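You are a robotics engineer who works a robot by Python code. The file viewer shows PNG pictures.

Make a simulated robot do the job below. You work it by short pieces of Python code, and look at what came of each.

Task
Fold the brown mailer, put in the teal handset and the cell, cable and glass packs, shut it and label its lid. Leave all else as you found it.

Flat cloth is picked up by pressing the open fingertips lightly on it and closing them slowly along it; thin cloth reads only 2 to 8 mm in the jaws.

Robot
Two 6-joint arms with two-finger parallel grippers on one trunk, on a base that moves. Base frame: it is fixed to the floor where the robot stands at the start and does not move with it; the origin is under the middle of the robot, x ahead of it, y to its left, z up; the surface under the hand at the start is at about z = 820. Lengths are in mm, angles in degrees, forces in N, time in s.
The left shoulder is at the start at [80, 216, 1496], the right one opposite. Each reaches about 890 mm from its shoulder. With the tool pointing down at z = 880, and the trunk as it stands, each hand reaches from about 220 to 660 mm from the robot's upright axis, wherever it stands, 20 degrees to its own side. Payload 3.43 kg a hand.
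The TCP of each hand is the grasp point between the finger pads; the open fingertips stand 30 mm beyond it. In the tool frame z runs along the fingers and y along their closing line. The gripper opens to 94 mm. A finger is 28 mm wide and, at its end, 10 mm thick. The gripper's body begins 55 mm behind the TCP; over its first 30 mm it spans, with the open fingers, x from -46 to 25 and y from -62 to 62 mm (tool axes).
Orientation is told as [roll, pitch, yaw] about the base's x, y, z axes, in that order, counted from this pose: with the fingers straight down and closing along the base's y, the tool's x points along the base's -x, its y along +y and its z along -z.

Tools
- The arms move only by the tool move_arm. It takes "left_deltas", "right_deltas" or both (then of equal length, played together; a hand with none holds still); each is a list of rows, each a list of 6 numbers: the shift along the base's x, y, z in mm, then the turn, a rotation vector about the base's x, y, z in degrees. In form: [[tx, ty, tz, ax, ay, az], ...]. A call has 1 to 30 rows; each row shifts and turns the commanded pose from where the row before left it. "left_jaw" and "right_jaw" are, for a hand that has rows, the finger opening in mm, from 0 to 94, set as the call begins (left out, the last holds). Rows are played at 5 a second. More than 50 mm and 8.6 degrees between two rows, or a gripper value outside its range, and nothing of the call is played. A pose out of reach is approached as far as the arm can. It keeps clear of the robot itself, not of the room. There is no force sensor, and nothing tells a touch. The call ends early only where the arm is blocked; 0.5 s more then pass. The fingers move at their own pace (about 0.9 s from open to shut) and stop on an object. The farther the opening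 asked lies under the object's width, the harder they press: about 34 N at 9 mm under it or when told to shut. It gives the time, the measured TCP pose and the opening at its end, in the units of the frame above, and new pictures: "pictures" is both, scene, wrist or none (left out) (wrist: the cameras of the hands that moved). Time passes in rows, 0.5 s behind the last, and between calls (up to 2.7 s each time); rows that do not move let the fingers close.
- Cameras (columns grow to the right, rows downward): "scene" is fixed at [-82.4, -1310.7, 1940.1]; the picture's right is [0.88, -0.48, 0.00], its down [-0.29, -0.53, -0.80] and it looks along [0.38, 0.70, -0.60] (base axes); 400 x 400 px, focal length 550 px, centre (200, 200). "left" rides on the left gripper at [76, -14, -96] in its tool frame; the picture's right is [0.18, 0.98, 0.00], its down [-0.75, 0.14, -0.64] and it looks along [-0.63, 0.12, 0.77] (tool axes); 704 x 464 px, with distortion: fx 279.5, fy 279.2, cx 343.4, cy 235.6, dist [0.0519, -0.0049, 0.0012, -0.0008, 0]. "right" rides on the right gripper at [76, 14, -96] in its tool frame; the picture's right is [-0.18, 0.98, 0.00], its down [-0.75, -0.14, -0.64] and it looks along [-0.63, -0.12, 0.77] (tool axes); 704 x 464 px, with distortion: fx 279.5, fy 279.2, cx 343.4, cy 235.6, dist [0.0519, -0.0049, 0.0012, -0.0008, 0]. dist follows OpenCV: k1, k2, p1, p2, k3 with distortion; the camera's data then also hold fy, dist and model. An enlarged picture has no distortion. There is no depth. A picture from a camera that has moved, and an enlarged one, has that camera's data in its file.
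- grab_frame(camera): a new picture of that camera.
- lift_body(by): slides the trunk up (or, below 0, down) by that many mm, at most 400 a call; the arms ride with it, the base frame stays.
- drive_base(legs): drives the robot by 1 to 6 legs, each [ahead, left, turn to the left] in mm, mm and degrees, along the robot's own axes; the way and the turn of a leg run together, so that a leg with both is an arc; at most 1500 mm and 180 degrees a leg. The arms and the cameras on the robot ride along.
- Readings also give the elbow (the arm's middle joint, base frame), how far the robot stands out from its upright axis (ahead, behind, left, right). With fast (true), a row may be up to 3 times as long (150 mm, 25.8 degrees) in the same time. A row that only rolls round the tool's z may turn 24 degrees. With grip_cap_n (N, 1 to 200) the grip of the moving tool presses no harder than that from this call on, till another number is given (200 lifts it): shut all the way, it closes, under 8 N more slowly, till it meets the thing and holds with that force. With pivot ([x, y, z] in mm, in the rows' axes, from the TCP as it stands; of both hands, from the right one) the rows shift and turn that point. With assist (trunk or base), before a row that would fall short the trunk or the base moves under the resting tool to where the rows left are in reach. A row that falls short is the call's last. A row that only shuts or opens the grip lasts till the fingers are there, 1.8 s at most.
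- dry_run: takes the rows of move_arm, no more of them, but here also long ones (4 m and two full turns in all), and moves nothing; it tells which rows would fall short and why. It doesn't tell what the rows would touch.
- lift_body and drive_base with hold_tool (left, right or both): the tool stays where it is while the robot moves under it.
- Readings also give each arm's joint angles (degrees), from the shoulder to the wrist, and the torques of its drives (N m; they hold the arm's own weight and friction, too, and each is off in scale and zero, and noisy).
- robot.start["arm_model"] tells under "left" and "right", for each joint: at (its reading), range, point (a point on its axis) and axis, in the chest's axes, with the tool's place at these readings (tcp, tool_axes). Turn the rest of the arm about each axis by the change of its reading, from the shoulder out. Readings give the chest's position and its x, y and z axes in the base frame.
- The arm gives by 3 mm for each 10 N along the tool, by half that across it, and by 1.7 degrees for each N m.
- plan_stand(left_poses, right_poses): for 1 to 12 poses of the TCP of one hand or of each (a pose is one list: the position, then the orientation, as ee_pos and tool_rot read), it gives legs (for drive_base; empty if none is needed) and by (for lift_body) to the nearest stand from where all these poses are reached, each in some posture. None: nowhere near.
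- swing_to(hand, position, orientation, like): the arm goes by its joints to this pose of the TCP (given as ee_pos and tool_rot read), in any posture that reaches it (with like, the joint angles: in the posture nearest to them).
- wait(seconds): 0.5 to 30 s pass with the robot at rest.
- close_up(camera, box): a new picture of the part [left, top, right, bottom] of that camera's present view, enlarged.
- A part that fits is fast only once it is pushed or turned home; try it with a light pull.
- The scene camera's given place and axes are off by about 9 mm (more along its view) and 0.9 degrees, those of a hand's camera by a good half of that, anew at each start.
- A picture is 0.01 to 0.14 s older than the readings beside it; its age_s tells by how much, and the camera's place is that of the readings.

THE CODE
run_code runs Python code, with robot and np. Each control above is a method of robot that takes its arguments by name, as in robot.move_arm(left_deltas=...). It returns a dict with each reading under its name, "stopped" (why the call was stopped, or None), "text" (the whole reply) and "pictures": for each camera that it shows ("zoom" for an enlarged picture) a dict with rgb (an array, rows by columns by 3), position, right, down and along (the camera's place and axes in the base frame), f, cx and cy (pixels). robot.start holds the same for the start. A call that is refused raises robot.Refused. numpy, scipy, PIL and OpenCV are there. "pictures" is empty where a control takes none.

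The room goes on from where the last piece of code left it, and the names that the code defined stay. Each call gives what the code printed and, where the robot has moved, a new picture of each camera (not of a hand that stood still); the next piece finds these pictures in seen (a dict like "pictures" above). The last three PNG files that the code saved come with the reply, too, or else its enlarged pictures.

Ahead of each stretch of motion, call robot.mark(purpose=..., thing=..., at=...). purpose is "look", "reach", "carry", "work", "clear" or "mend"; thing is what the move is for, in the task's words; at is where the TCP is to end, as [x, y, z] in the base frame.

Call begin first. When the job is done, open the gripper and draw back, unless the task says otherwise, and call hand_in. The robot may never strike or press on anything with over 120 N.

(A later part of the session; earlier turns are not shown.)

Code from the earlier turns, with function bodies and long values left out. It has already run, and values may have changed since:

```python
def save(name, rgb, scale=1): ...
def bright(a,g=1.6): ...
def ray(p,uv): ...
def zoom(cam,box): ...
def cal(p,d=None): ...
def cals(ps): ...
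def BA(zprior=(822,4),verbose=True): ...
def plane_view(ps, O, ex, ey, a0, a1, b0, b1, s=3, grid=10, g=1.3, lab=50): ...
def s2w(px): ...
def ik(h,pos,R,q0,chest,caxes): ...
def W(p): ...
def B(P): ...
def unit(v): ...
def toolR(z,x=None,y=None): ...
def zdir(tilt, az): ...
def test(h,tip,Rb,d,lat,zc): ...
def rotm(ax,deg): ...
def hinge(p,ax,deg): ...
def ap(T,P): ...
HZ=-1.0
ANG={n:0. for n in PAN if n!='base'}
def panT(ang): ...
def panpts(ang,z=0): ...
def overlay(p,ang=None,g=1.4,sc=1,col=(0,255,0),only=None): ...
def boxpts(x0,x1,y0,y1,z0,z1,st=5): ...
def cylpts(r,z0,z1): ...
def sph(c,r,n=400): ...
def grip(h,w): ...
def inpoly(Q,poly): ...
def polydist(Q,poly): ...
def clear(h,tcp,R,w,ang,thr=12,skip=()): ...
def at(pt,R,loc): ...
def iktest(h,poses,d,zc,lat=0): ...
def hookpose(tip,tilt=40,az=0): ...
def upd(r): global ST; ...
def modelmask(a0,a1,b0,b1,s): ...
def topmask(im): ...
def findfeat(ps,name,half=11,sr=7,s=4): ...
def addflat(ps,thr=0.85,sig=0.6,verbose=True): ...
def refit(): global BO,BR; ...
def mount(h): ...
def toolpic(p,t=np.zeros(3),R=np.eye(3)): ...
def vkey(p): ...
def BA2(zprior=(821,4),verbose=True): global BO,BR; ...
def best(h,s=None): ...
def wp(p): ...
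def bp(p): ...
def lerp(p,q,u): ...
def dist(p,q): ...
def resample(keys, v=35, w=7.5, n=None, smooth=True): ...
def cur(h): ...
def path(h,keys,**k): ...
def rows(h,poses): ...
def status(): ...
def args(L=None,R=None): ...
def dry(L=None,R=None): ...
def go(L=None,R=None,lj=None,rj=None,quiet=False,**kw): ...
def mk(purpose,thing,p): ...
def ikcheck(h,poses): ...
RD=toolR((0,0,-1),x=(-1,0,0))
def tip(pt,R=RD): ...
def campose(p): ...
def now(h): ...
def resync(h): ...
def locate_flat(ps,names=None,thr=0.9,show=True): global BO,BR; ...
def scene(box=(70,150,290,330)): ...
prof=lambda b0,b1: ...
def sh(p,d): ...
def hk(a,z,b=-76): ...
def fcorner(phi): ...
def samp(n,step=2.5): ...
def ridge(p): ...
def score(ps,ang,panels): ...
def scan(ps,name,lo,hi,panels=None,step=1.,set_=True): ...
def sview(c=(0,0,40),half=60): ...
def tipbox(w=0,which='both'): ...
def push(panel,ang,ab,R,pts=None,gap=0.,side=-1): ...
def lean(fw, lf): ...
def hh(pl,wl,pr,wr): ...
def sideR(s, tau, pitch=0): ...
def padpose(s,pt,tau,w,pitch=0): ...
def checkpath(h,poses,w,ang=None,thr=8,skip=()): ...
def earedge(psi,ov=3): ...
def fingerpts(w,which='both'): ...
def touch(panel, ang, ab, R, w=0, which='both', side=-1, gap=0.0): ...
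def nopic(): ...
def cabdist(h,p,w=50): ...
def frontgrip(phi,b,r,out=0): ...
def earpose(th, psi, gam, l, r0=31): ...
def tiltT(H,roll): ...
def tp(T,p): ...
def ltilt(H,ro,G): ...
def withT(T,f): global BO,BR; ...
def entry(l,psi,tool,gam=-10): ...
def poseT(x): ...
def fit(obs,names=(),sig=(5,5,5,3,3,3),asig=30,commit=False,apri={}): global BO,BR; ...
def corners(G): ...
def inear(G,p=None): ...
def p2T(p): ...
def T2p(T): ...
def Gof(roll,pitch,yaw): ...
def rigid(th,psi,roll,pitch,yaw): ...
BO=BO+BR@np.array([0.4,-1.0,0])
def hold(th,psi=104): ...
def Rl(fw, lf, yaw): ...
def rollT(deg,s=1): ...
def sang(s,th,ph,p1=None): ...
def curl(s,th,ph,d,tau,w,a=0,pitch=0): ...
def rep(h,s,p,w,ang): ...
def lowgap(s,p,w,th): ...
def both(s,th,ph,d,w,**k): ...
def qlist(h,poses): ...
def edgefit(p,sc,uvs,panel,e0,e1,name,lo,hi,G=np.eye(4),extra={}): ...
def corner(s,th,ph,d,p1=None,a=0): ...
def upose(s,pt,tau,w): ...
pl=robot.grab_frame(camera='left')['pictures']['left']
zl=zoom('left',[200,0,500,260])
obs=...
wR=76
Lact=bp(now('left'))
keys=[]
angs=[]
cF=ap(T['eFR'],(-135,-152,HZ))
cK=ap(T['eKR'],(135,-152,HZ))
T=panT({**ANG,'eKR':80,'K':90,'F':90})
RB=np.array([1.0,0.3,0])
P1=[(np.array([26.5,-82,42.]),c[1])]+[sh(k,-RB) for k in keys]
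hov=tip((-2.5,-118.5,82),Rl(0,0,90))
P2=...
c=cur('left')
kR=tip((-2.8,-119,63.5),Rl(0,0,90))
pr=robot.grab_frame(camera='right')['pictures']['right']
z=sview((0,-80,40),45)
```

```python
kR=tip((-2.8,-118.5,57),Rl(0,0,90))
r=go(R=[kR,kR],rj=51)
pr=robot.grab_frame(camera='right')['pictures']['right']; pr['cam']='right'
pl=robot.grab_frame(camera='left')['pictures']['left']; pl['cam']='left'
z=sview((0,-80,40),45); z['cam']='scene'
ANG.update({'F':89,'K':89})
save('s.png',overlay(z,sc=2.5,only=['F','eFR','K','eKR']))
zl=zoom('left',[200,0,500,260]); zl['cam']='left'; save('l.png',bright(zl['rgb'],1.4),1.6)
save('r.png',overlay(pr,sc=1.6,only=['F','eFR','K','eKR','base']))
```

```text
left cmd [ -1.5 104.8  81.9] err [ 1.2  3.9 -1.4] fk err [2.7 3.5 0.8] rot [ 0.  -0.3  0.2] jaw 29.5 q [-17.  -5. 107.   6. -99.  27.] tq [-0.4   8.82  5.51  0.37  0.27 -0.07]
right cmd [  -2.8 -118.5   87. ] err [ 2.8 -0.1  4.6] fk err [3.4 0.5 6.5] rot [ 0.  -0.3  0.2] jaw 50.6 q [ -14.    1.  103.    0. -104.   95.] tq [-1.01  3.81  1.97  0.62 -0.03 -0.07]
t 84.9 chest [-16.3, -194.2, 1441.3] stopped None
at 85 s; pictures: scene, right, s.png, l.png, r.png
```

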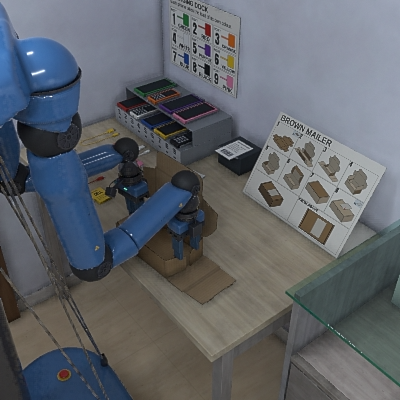

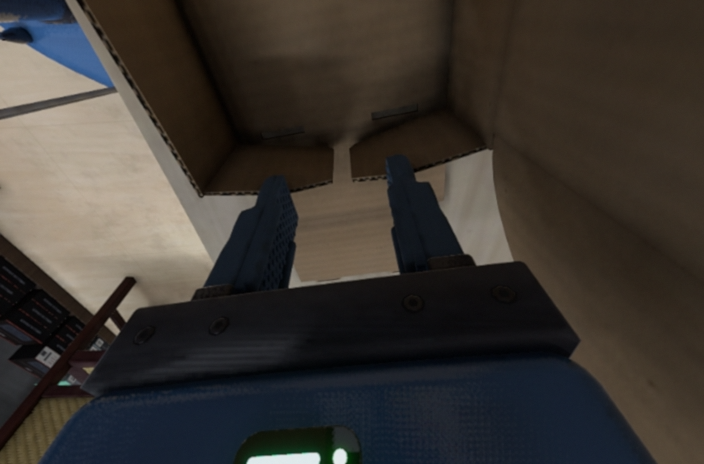

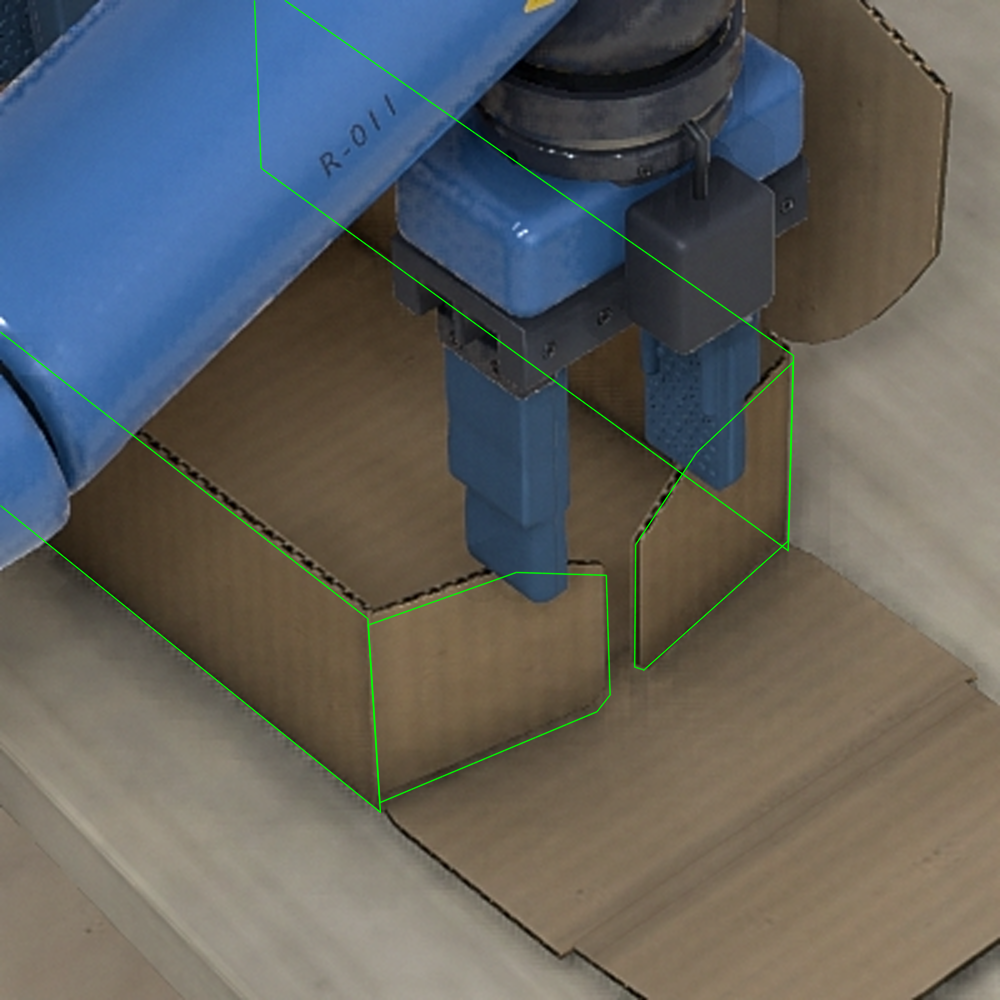

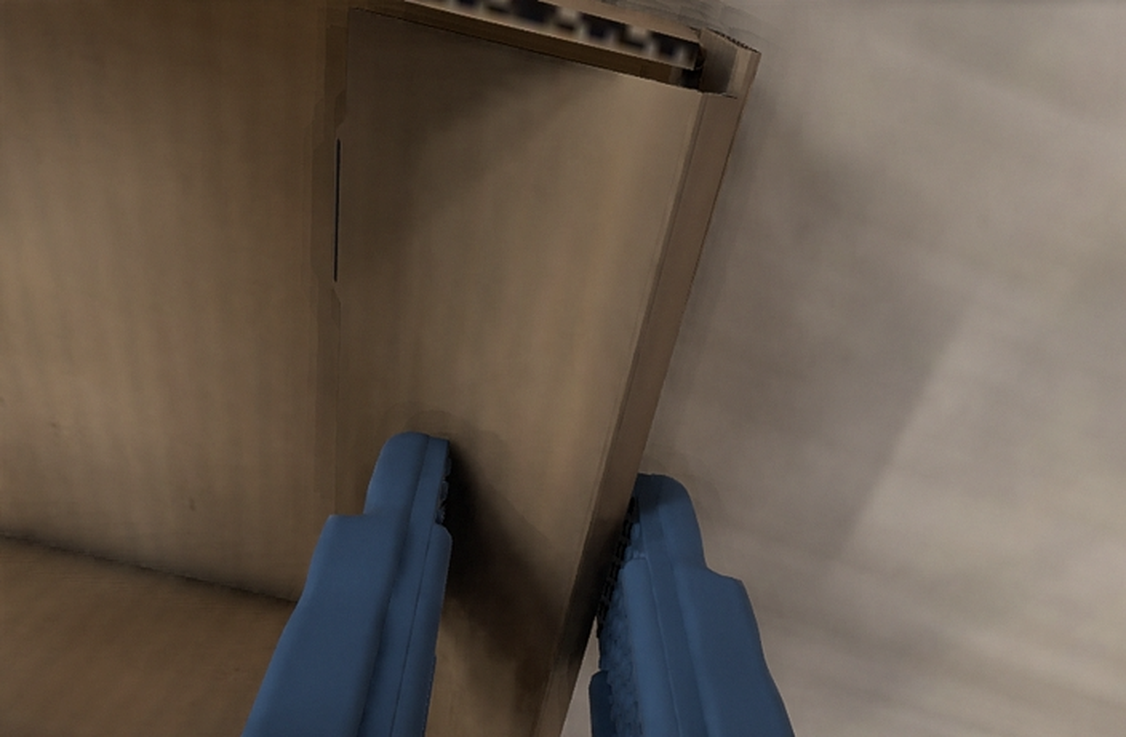

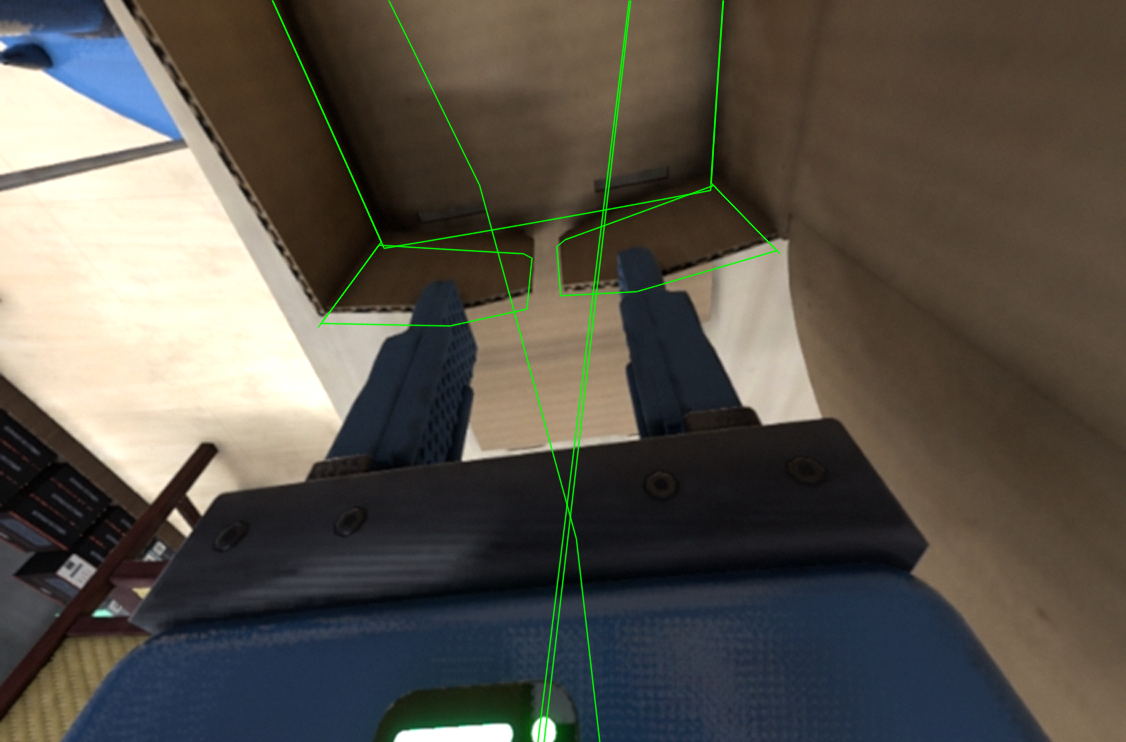

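```python
ANG.update(sang(1,89,132,55)); ANG.update({'F':90,'K':89,'eFR':80,'eKR':80})
obs=[(zl,1.6,(759,52),'oL',(-73,181.5,-2)),(zl,1.6,(702,93),'sL',(-69,188,-2)),(zl,1.6,(737,98),'sL',(-69,181.5,-2)),(zl,1.6,(699,58),'F',(-139.7,110.3)),
     (zl,1.6,(336,132),'iL',(-49,257.3,-2)),(zl,1.6,(334,286),'iL',(-26,257.3,-2)),
     (z,2.5,(791,352),'K',(139.7,-110.3)),(z,2.5,(787,543),'K',(71.5,-110.3)),(z,2.5,(384,807),'F',(-71.5,-110.3)),(z,2.5,(370,613),'F',(-139.7,-110.3)),(z,2.5,(603,565),'eFR',(-121.5,-177.5)),(z,2.5,(636,540),'eKR',(121.5,-177.5)),
     (z,2.5,(562,955),'oR',(-73,-181.5,0)),(z,2.5,(977,678),'oR',(73,-181.5,0)),
     (pr,1.6,(323,313),'F',(-139.7,-110.3)),(pr,1.6,(787,239),'K',(139.7,-110.3)),(pr,1.6,(532,290),'eFR',(-121.5,-177.5)),(pr,1.6,(563,288),'eKR',(121.5,-177.5)),(pr,1.6,(595,186),'base',(25,-106.7,0)),(pr,1.6,(668,173),'base',(50,-106.7,0))]
Lw=wp(bp(now('left')))
G=fit(obs,['oL','sL','iL','K','F','eFR','eKR'],sig=(5,5,1,.3,.3,2),commit=True)
act=bp(Lw); upc=act[0]+act[1]@np.array([0,-14.8,30]); loc=act[0]+act[1]@np.array([0,14.8,30])
print(act[0],upc,loc,ap(np.linalg.inv(panT(ANG)['iL']),upc)); print(cur('left')[0],cur('left')[1].round(3),cur('right')[0])
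```

```text
left now [  0.1 108.7  82.6] err [1.6 3.9 0.7] rot [-0.08 -0.42  0.26]
pose [ 2.   3.1 -1.2  0.1 -0.1  0.1] {'oL': 88.3, 'sL': 46.9, 'iL': 85.4, 'K': 89.1, 'F': 89.8, 'eFR': 79.3, 'eKR': 79.2} res [0.6 0.2 0.5 0.3 0.6 0.8 0.6 0.6 1.3 0.5 0.4 0.2 0.4 0.8 1.  0.4 0.4 0.9 2.5 2.7]
[ -1.76389394 105.58705637  82.58365725] [-1.5043099  87.20489727 54.63604835] [ -1.56792352 116.57939338  50.9898268 ] [ -1.5043099  217.02353579  -3.27926477]
[ -3.37792162 101.65995588  81.90697474] [[-1.     0.001 -0.   ]
 [ 0.002  0.993 -0.122]
 [ 0.    -0.122 -0.993]] [  -5.01326005 -121.61943861   87.        ]
at 85 s; pictures: none, as the robot has not moved
```

```python
k1=tip((-2,107.5,44.5),sideR(1,1)); k2=tip((-2,107,42),RD); k3=tip((-2,107,39),RD)
mk('work','left inner wall of the mailer',k3)
r=go(L=[k1,k2,k2,k3],lj=4)
pl=robot.grab_frame(camera='left')['pictures']['left']; pl['cam']='left'
ANG.update(sang(1,90,180,90))
zl=zoom('left',[250,0,480,220]); zl['cam']='left'; save('l.png',bright(zl['rgb'],1.6),1.6)
save('r.png',overlay(pl,sc=1.6,only=['F','base','K','oL','iL']))
z=sview((-50,110,40),25); z['cam']='scene'; save('s.png',bright(z['rgb'],1.4),2)
```

```text
left cmd [ -2. 107.  69.] err [2.2 2.7 5.3] fk err [2.3 3.9 5.7] rot [ 0.2 -0.1 -0. ] jaw 8.9 q [ -20.   -3.  104.   -0. -101.   29.] tq [-0.42  6.89  2.59  0.77  0.66 -0.09]
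right cmd [  -5.  -121.6   87. ] err [2.7 0.4 4.5] fk err [2.6 1.4 5.2] rot [ 0.  -0.4  0.2] jaw 50.6 q [ -14.    1.  103.    0. -104.   95.] tq [-0.85  3.9   2.09  0.43 -0.38 -0.05]
t 85.9 chest [-17.9, -193.7, 1440.8] stopped None
at 86 s; pictures: scene, left, l.png, r.png, s.png
```

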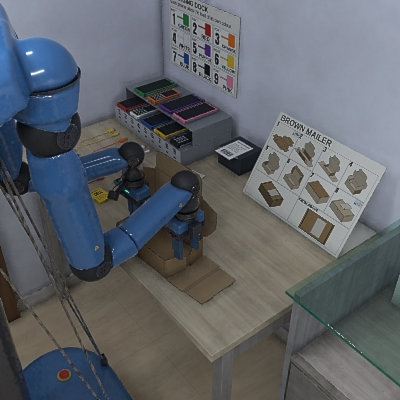

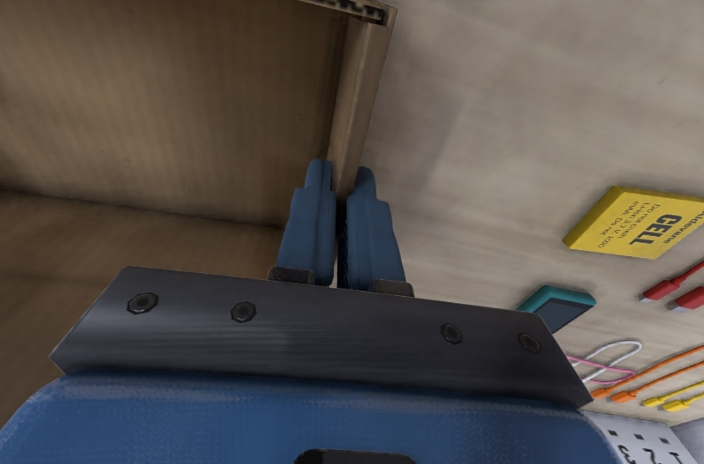

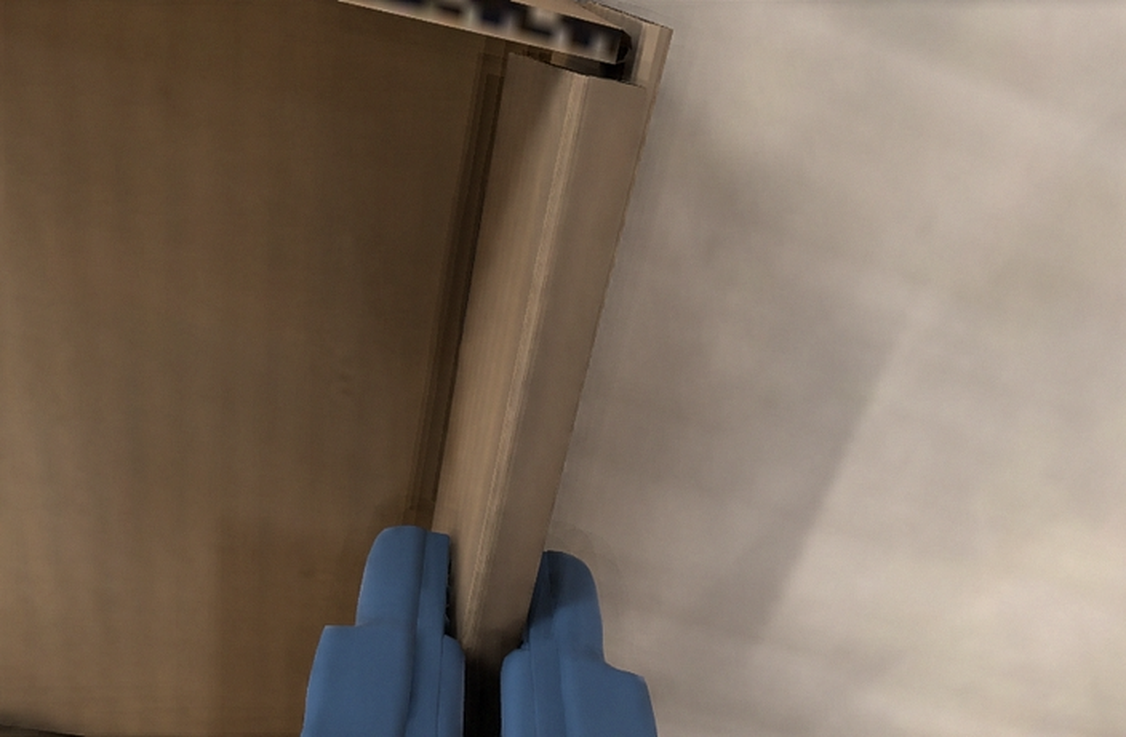

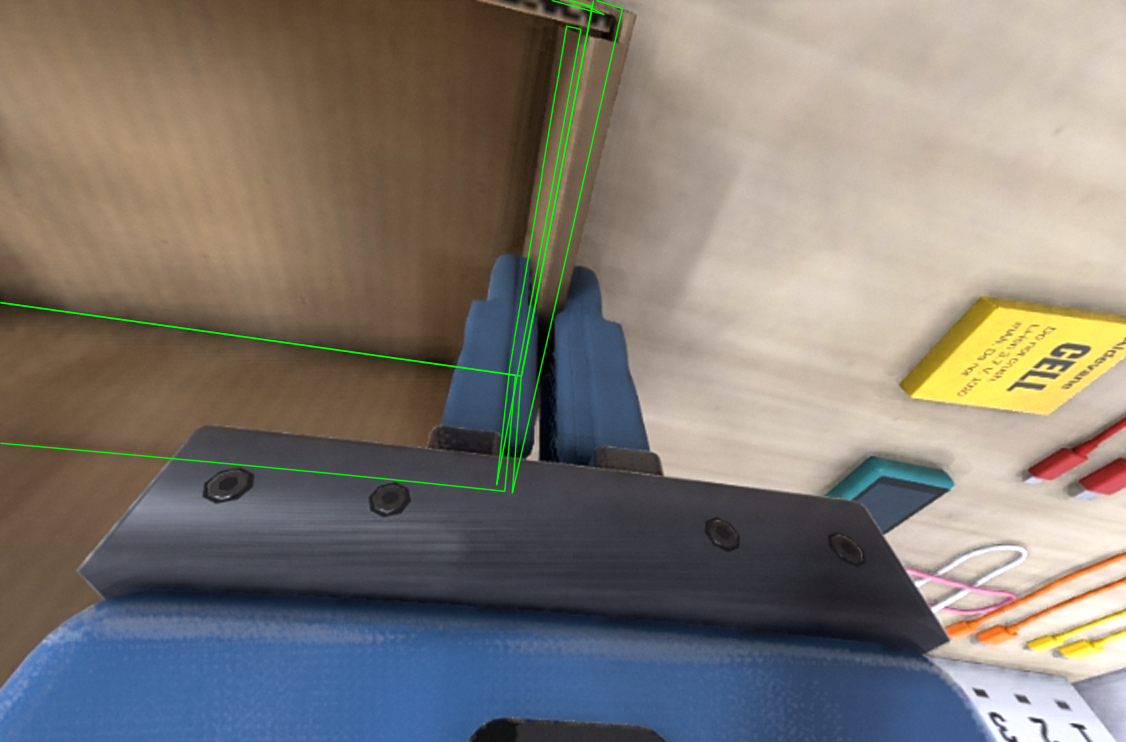

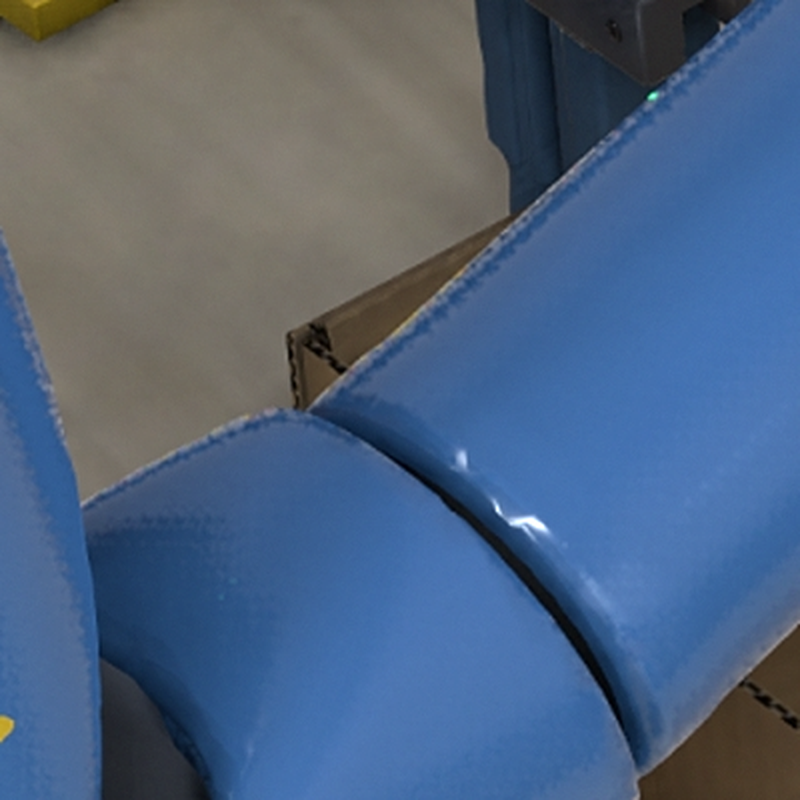

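```python
z1=zoom('left',[320,0,420,70]); z1['cam']='left'; save('l.png',bright(z1['rgb'],2.0),1.6)
z2=zoom('left',[300,40,400,130]); z2['cam']='left'; save('r.png',bright(z2['rgb'],2.0),1.8)
print(z1['rgb'].shape,z2['rgb'].shape)
save('s.png',overlay(z1,sc=1.6,g=2.0,only=['F','base','oL','sL','iL']))
```

```text
(461, 704, 3) (461, 704, 3)
at 86 s; pictures: l.png, r.png, s.png
```

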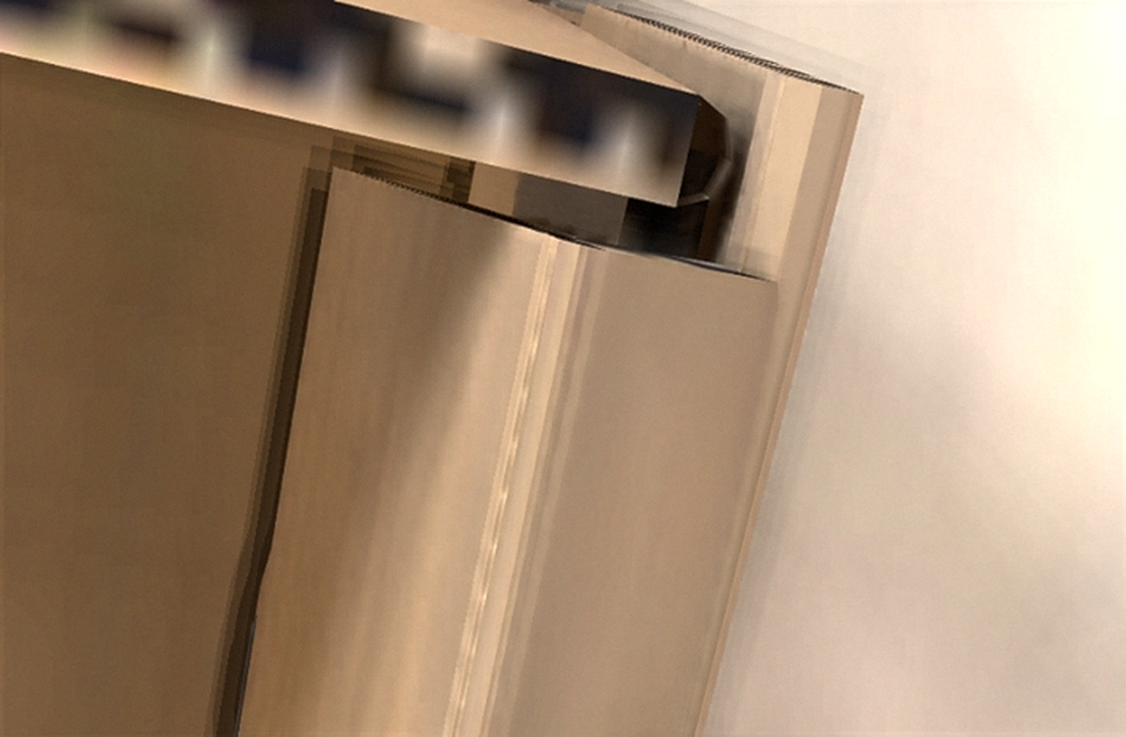

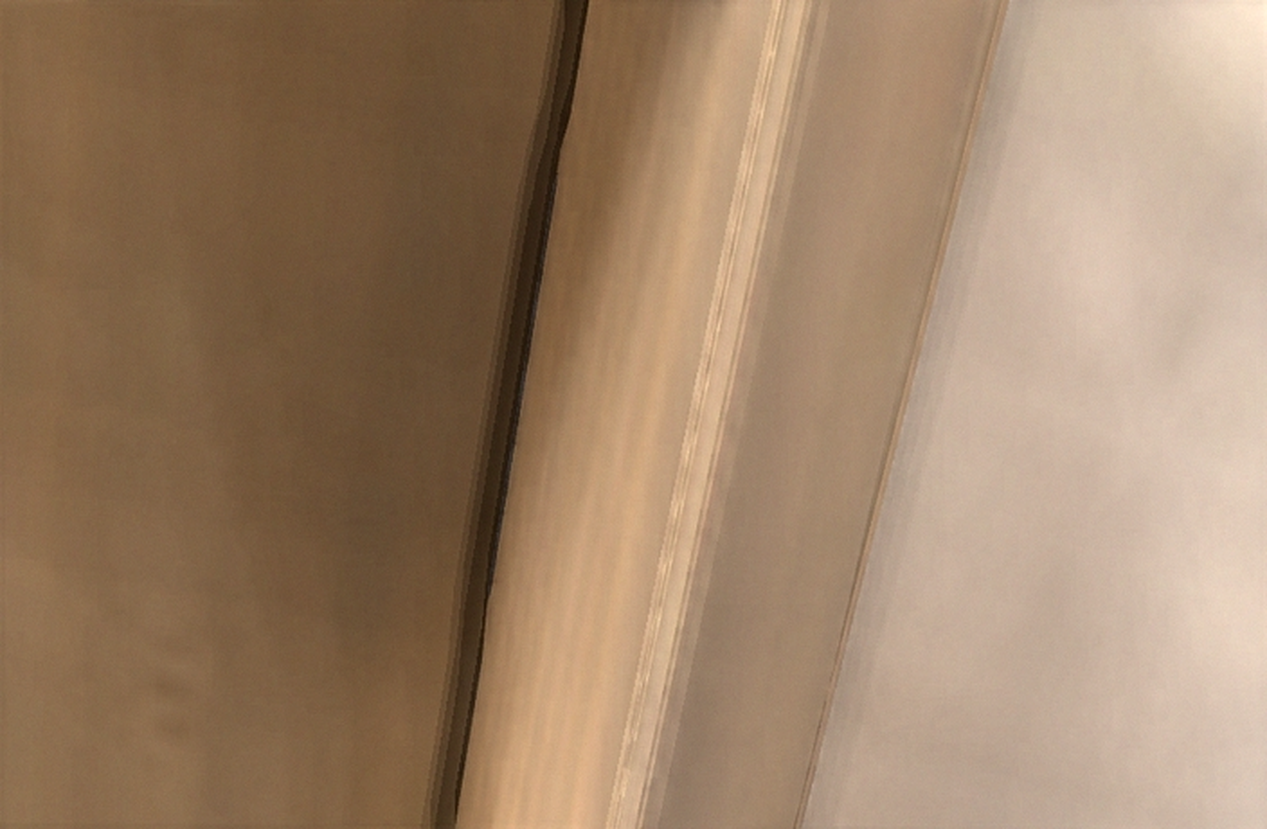

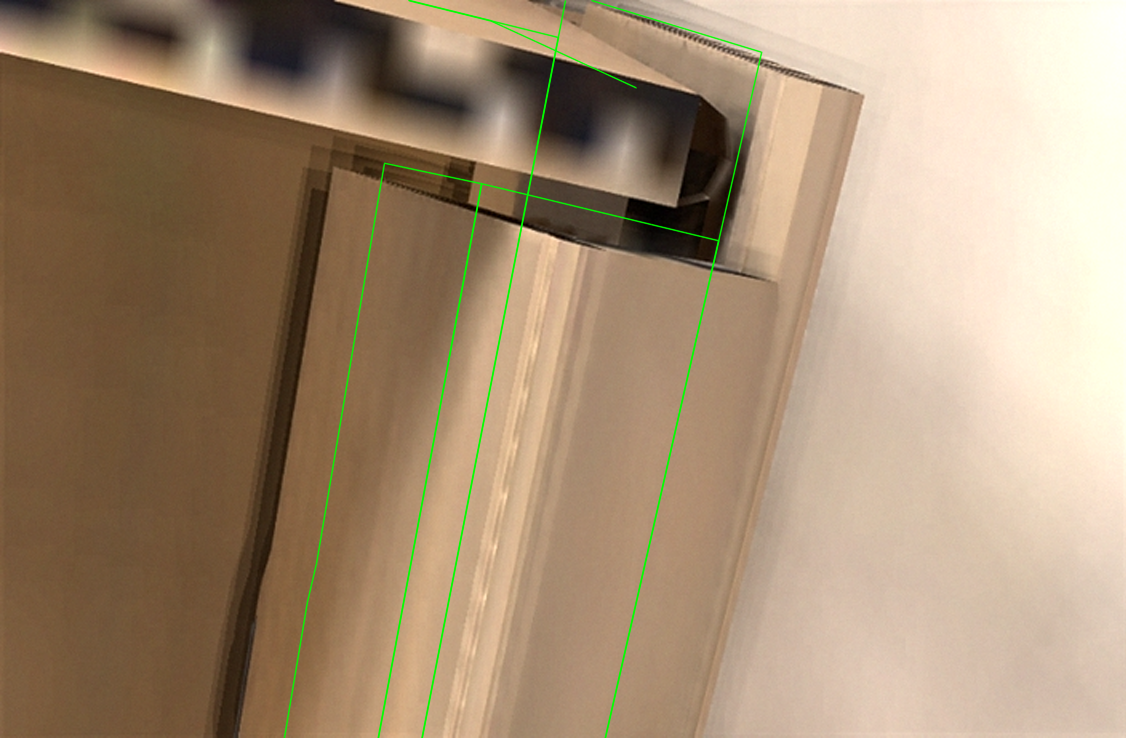

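```python
c=cur('left')
r=go(L=[sh(c,(0,0.5,4)),sh(c,(0,0.5,4)),sh(c,(0,0.5,1)),sh(c,(0,0.5,-2))],lj=0)
z1=zoom('left',[320,0,420,70]); z1['cam']='left'; save('l.png',bright(z1['rgb'],2.0),1.6)
z2=zoom('left',[300,40,400,130]); z2['cam']='left'; save('r.png',bright(z2['rgb'],2.0),1.8)
```

```text
left cmd [ -2.  107.5  67. ] err [2.3 2.3 7.2] fk err [2.1 3.8 7.4] rot [ 0.1 -0.2 -0.1] jaw 8.8 q [ -20.   -3.  104.   -0. -101.   28.] tq [ 0.41  5.82  1.03  0.17  1.21 -0.1 ]
right cmd [  -5.  -121.6   87. ] err [2.7 0.4 4.5] fk err [2.  1.4 4.9] rot [ 0.1 -0.4  0.2] jaw 50.6 q [ -14.    1.  103.    0. -104.   95.] tq [-0.53  3.47  1.95  0.35 -0.63 -0.05]
t 86.9 chest [-18.3, -194.2, 1440.9] stopped None
at 87 s; pictures: scene, l.png, r.png
```

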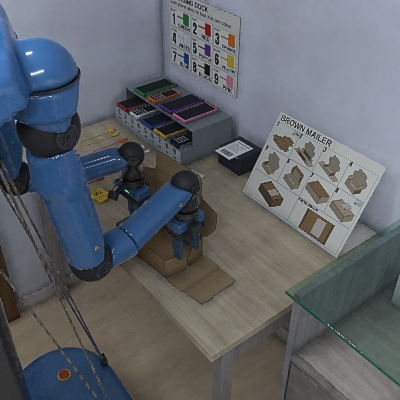

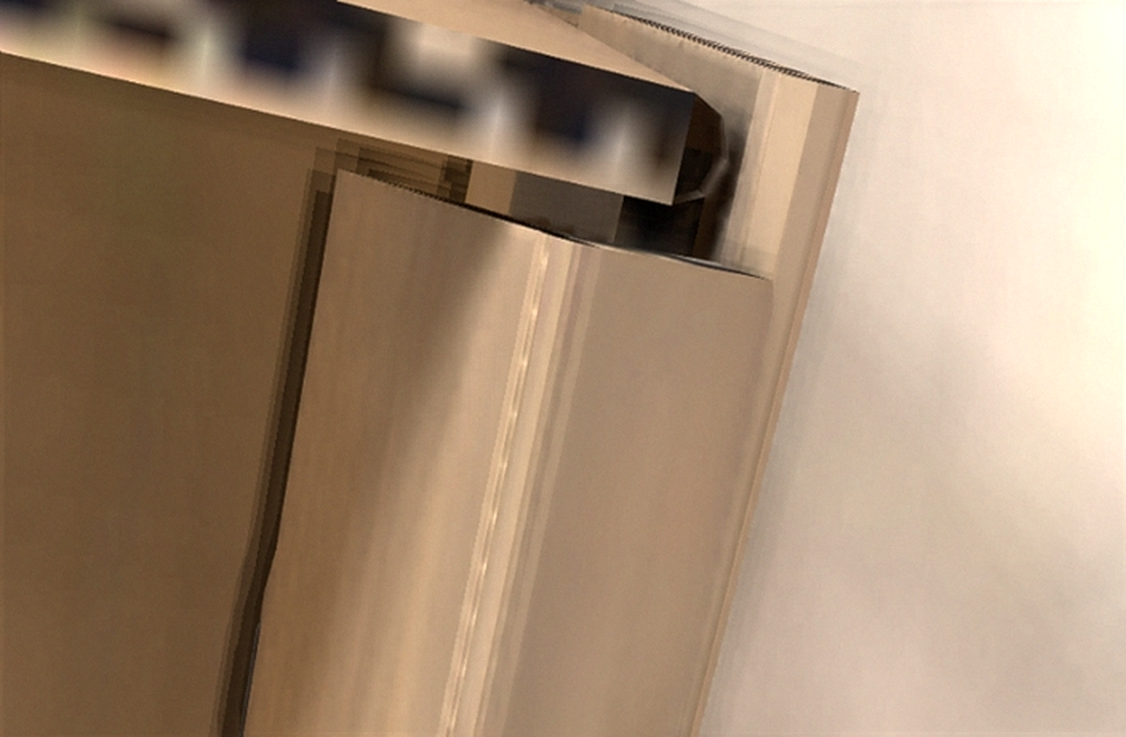

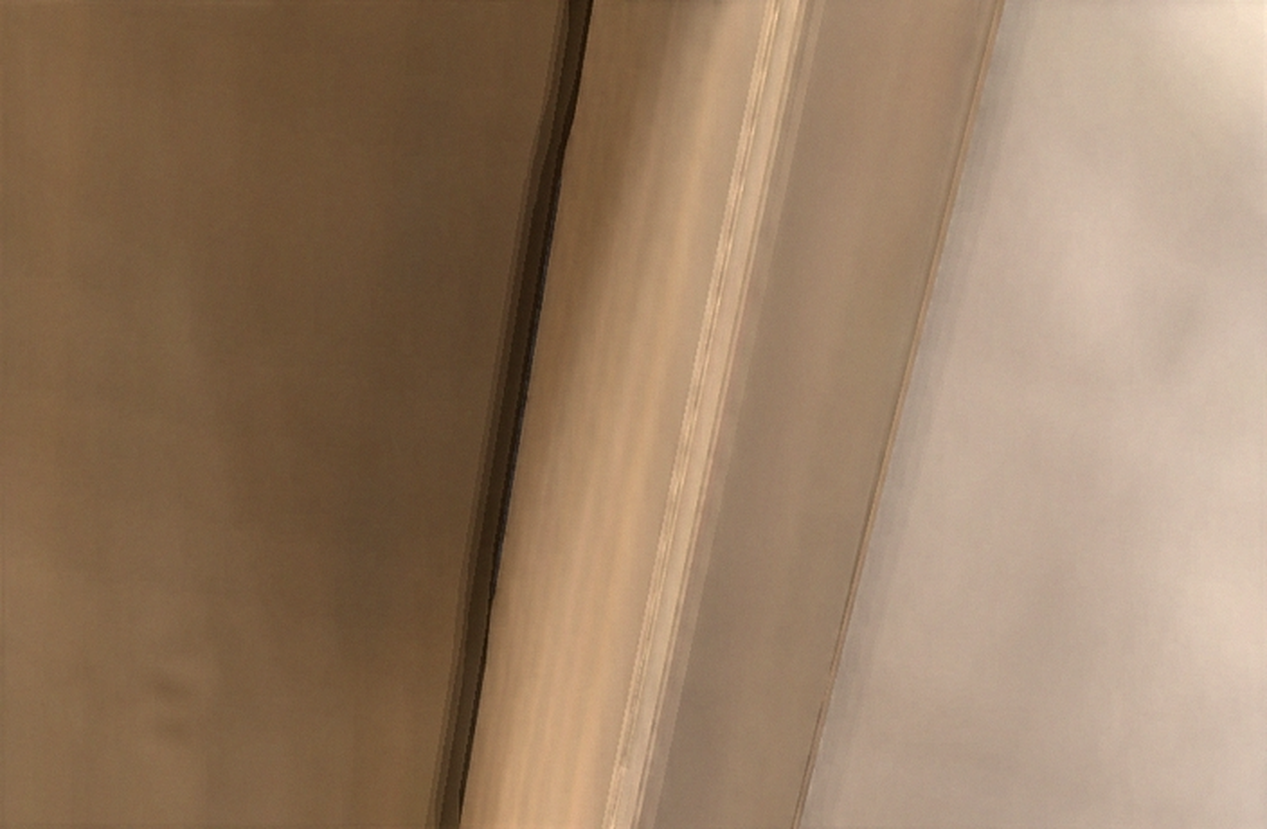

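```python
q=cal(z1)
def px2B(q,uv,sc,z): 
    o=q['position']; d=ray(q,(np.array(uv)+.5)/sc-.5); d=np.array(d).reshape(-1)[-3:]
    t=(BO[2]+z-o[2])/d[2]; return B(o+t*d)
print(B(q['position']))
for nm,uv,zz in [('outer top outer',(858,93),67.2),('outer top inner',(778,70),67.2),('outer foot',(583,8),-1),('spine out',(770,280),68.2),('spine in',(590,248),68.2),('inner top face',(535,232),67.2),('inner foot',(337,168),2),('tab',(257,630),0),('F out',(693,93),67.2),('F in',(674,205),67.2),('outer edge low',(705,735),67.2),('inner edge low',(445,735),67.2)]:
    print(nm,px2B(q,uv,1.6,zz).round(1))
pr=robot.grab_frame(camera='right')['pictures']['right']; pr['cam']='right'
zr=zoom('right',[250,100,330,150]); zr['cam']='right'; save('r.png',bright(zr['rgb'],2.2),1.6)
zl=zoom('left',[290,140,390,215]); zl['cam']='left'; save('l.png',bright(zl['rgb'],1.8),1.6)
```

```text
[-73.39736689 100.16969912 170.53489581]
outer top outer [-72.6 116.1  67.2]
outer top inner [-72.7 113.9  67.2]
outer foot [-72.6 114.2  -1. ]
spine out [-68.4 114.9  68.2]
spine in [-68.2 110.   68.2]
inner top face [-68.2 108.5  67.2]
inner foot [-65.5 104.9   2. ]
tab [-47.7 104.7   0. ]
F out [-71.8 111.9  67.2]
F in [-69.4 112.   67.2]
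outer edge low [-57.7 116.2  67.2]
inner edge low [-56.3 108.8  67.2]
at 87 s; pictures: r.png, l.png
```

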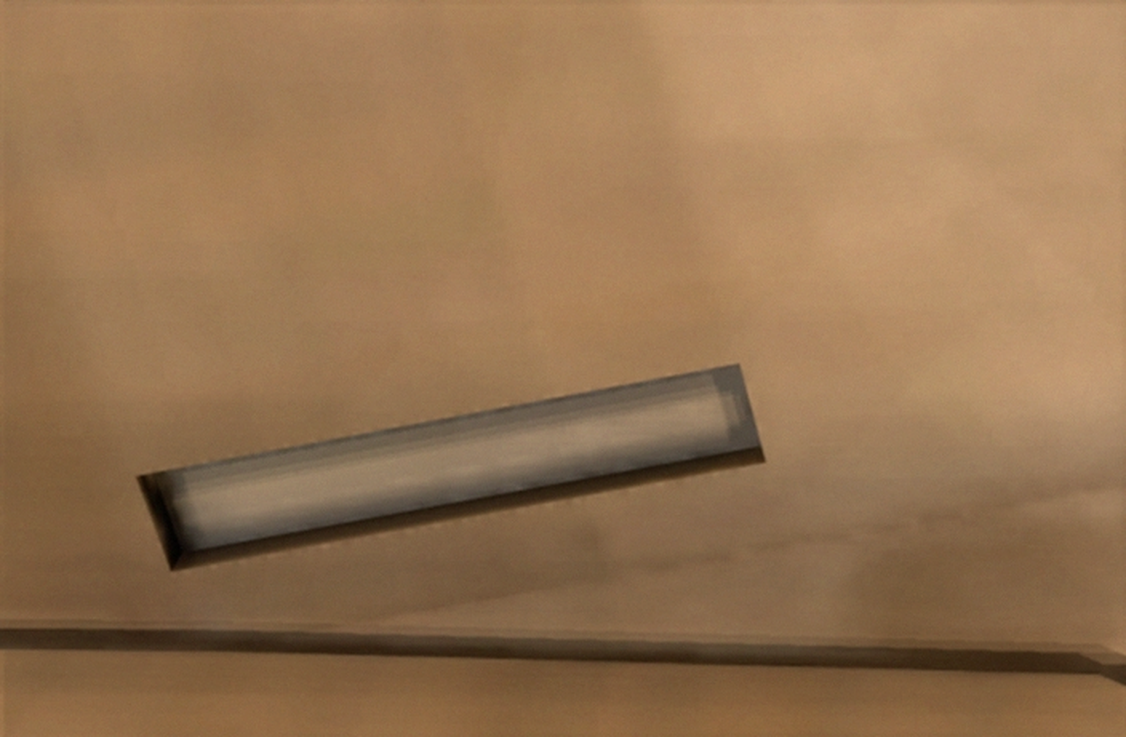

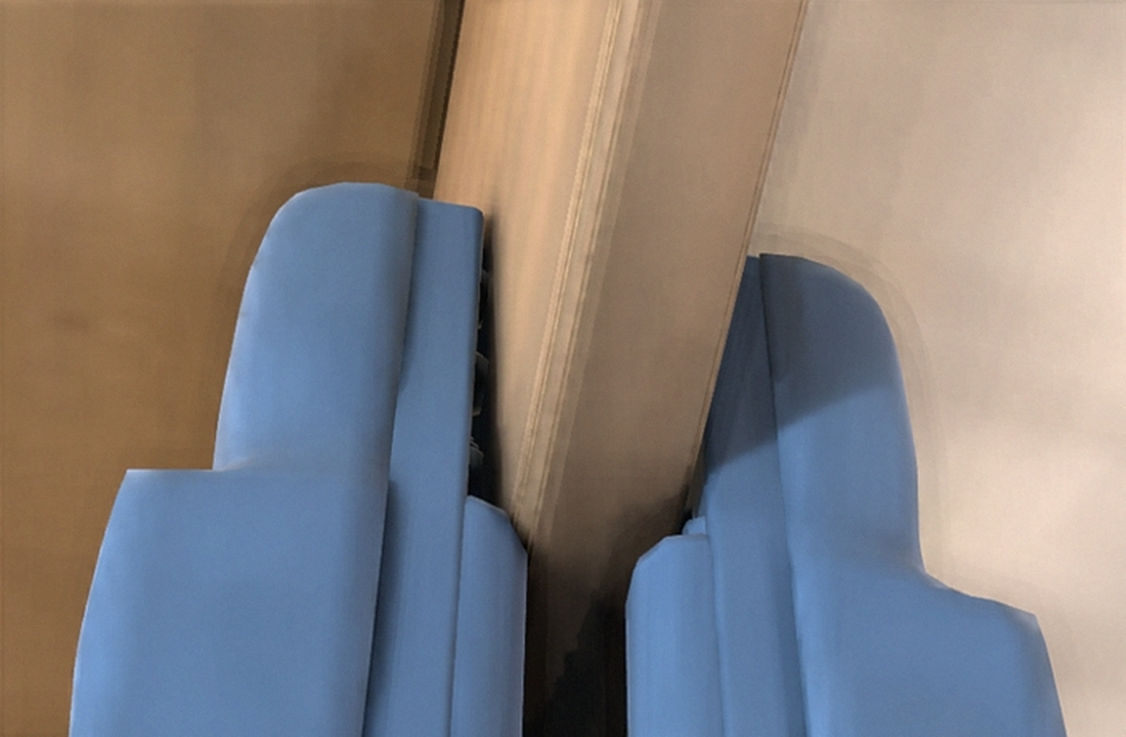

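```python
c=cur('left')
mk('mend','left inner wall of the mailer',sh(c,(0,0,14)))
r=go(L=[sh(c,(0,0,5)),sh(c,(0,0,6.5)),sh(c,(0,0,14))],lj=13)
z1=zoom('left',[320,0,420,70]); z1['cam']='left'; save('s.png',bright(z1['rgb'],2.0),1.6)
c=cur('left')
mk('work','left inner wall of the mailer',sh(c,(0,0,-15)))
r=go(L=[c,c,sh(c,(0,0,-5)),sh(c,(0,0,-10)),sh(c,(0,0,-15))],lj=4.5)
z1=zoom('left',[320,0,420,70]); z1['cam']='left'; save('l.png',bright(z1['rgb'],2.0),1.6)
z2=zoom('left',[300,40,400,130]); z2['cam']='left'; save('r.png',bright(z2['rgb'],2.0),1.8)
```

```text
left cmd [ -2.  107.5  81. ] err [3.  0.7 0.7] fk err [ 2.6  2.  -0. ] rot [-0.2 -0.2 -0. ] jaw 13.6 q [ -20.   -3.  105.    0. -102.   29.] tq [ 0.79  8.35  6.36 -0.45 -0.14 -0.01]
right cmd [  -5.  -121.6   87. ] err [ 2.7 -0.   4.4] fk err [2.3 0.9 4.7] rot [ 0.1 -0.2  0.1] jaw 50.7 q [ -14.    1.  103.    0. -104.   95.] tq [-0.52  5.27  2.39  0.35  0.12 -0.09]
t 87.9 chest [-16.3, -194.2, 1440.3] stopped None
left cmd [ -2.  107.5  66. ] err [1.8 5.1 7.3] fk err [1.2 5.8 8.2] rot [ 0.  -0.3  0.1] jaw 9.0 q [ -20.   -3.  104.   -0. -101.   28.] tq [-0.75  6.3   0.92  0.74  1.72 -0.06]
right cmd [  -5.  -121.6   87. ] err [2.9 1.  5.8] fk err [1.5 3.2 5.4] rot [ 0.2 -0.5  0.2] jaw 50.8 q [ -14.    1.  103.    0. -103.   95.] tq [-0.34  2.95  1.91 -0.03 -0.72 -0.06]
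t 89.6 chest [-19.7, -193.0, 1441.2] stopped None
at 90 s; pictures: scene, s.png, l.png, r.png
```

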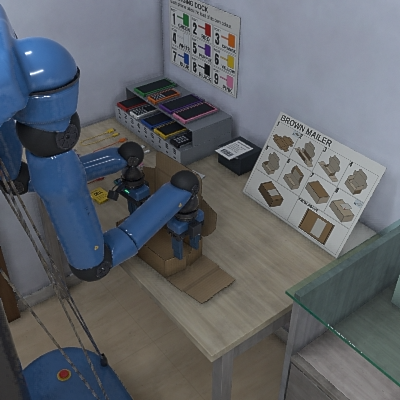

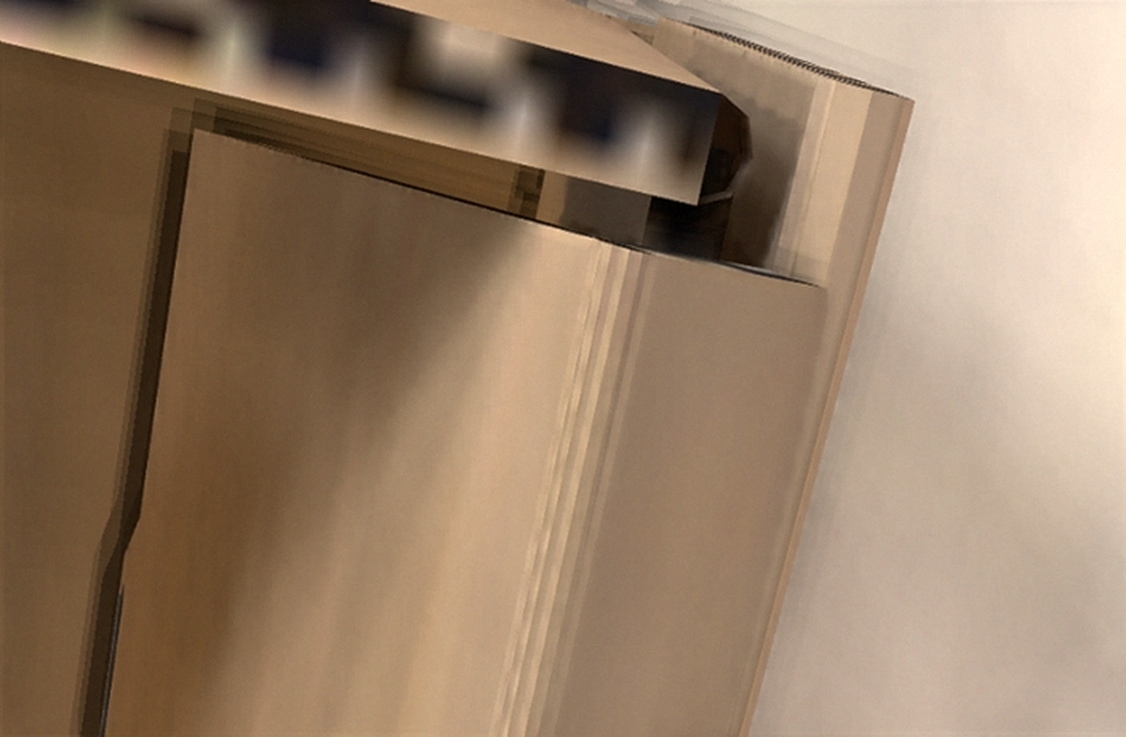

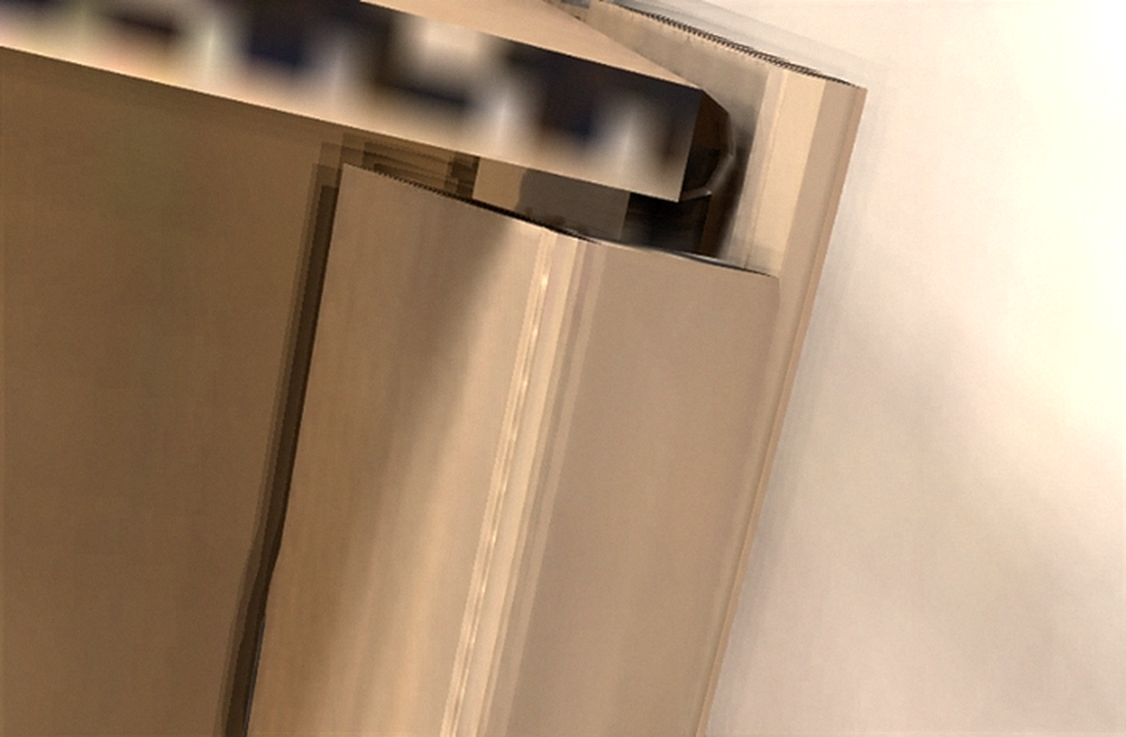

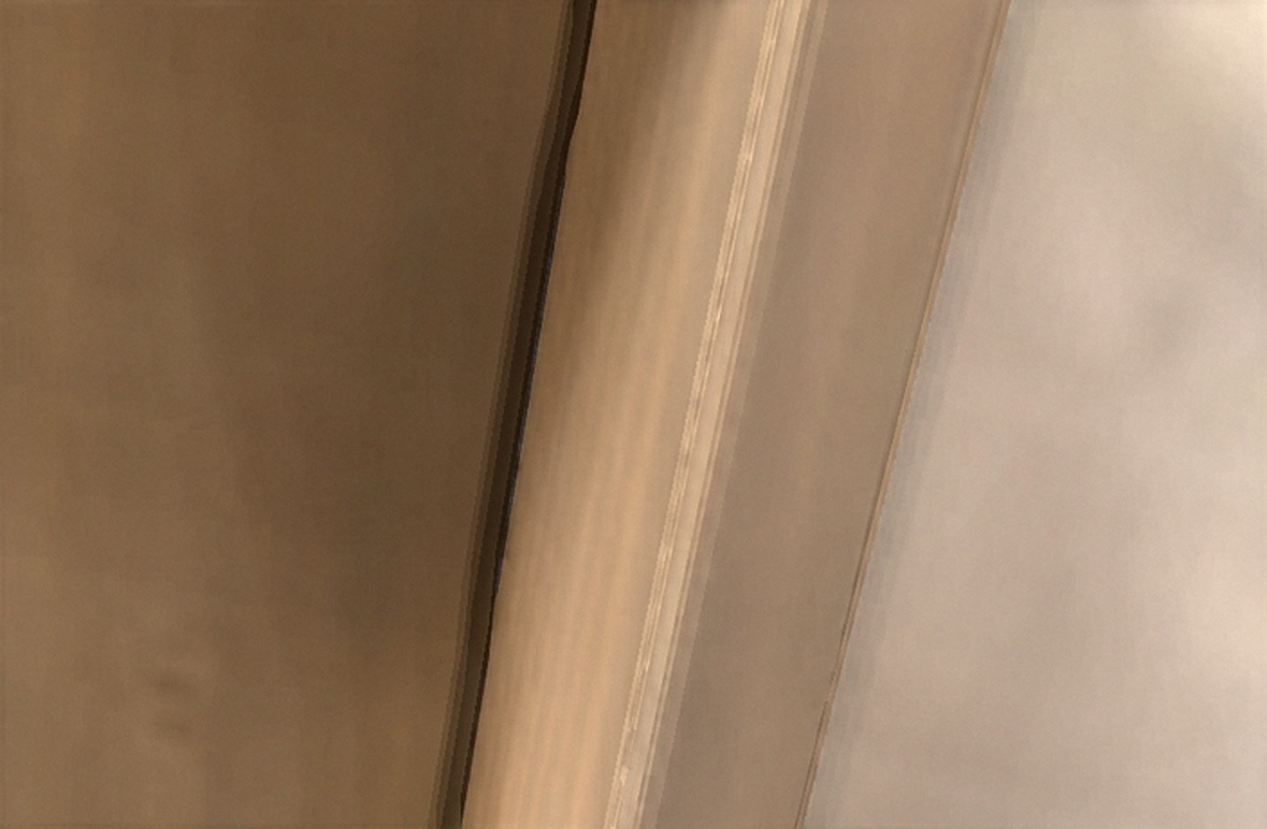

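```python
q=cal(z1)
for nm,uv,zz in [('outer top outer',(866,88),67.2),('outer foot',(589,2),-1),('inner top face',(540,226),70.4),('inner foot',(343,163),3),('F out',(699,88),67.2),('F in',(680,200),67.2)]:
    print(nm,px2B(q,uv,1.6,zz).round(1))
now('left'); now('right')
Rp=sideR(1,0,37); print(Rp.round(2))
def ptip(a,b,zc,R): return tip((a,b,zc+14*abs(R[2,0])),R)
for zc in (14,5):
    k=ptip(24,110,zc,Rp); print(k[0].round(1),clear('left',*k,14,{**ANG,**sang(1,90,180,75)},thr=16), 'palm edge',(k[0]+Rp@[25,0,-55]).round(1),'cam',(k[0]+Rp@[85,-16,-107]).round())
L=resample([cur('left'),ptip(24,110,14,Rp)],n=5); ikcheck('left',L); dry(L=L)
```

```text
outer top outer [-72.8 116.6  67.2]
outer foot [-72.9 114.5  -1. ]
inner top face [-68.6 108.8  70.4]
inner foot [-65.8 105.3   3. ]
F out [-72.  112.3  67.2]
F in [-69.7 112.5  67.2]
left now [  0.  112.   73.4] err [2.  4.5 7.4] rot [-0.02 -0.25 -0.02]
right now [  -1.9 -119.6   91.9] err [3.2 2.  4.9] rot [ 0.18 -0.54  0.5 ]
[[-0.8  0.   0.6]
 [ 0.   1.   0. ]
 [-0.6  0.  -0.8]]
[  5.9 110.   46.4] {'f-/base': 14.0, 'f-/eFL': 6.3, 'f-/eKL': 6.3, 'f-/oL': 9.3, 'f-/sL': 3.0, 'f-/iL': 3.0, 'f+/base': 14.4, 'f+/eFL': 5.7, 'f+/eKL': 5.7, 'f+/oL': 2.7, 'f+/sL': 2.7, 'f+/iL': 9.0, 'body/eFL': 10.7, 'body/oL': 7.3, 'body/sL': 5.8, 'body/iL': 5.8} palm edge [-47.1 110.   75.3] cam [-126.   94.   81.]
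[  5.9 110.   37.4] {'f-/table': 7.0, 'f-/eFL': 6.3, 'f-/eKL': 6.3, 'f-/oL': 9.3, 'f-/sL': 3.0, 'f-/iL': 3.0, 'f+/table': 7.0, 'f+/eFL': 5.7, 'f+/eKL': 5.7, 'f+/oL': 2.7, 'f+/sL': 2.7, 'f+/iL': 9.0, 'body/eFL': 1.7, 'body/oL': 0.9, 'body/sL': 0.1, 'body/iL': 1.2} palm edge [-47.1 110.   66.3] cam [-126.   94.   72.]
left 5 rows; least margin (np.float64(22.8), 0, array([-23.,  -6., 104.,  -4., -92.,  31.])) max joint step 8.6 end [-33. -17. 104. -27. -61.  50.]
every row is in reach
at 90 s; pictures: scene
```

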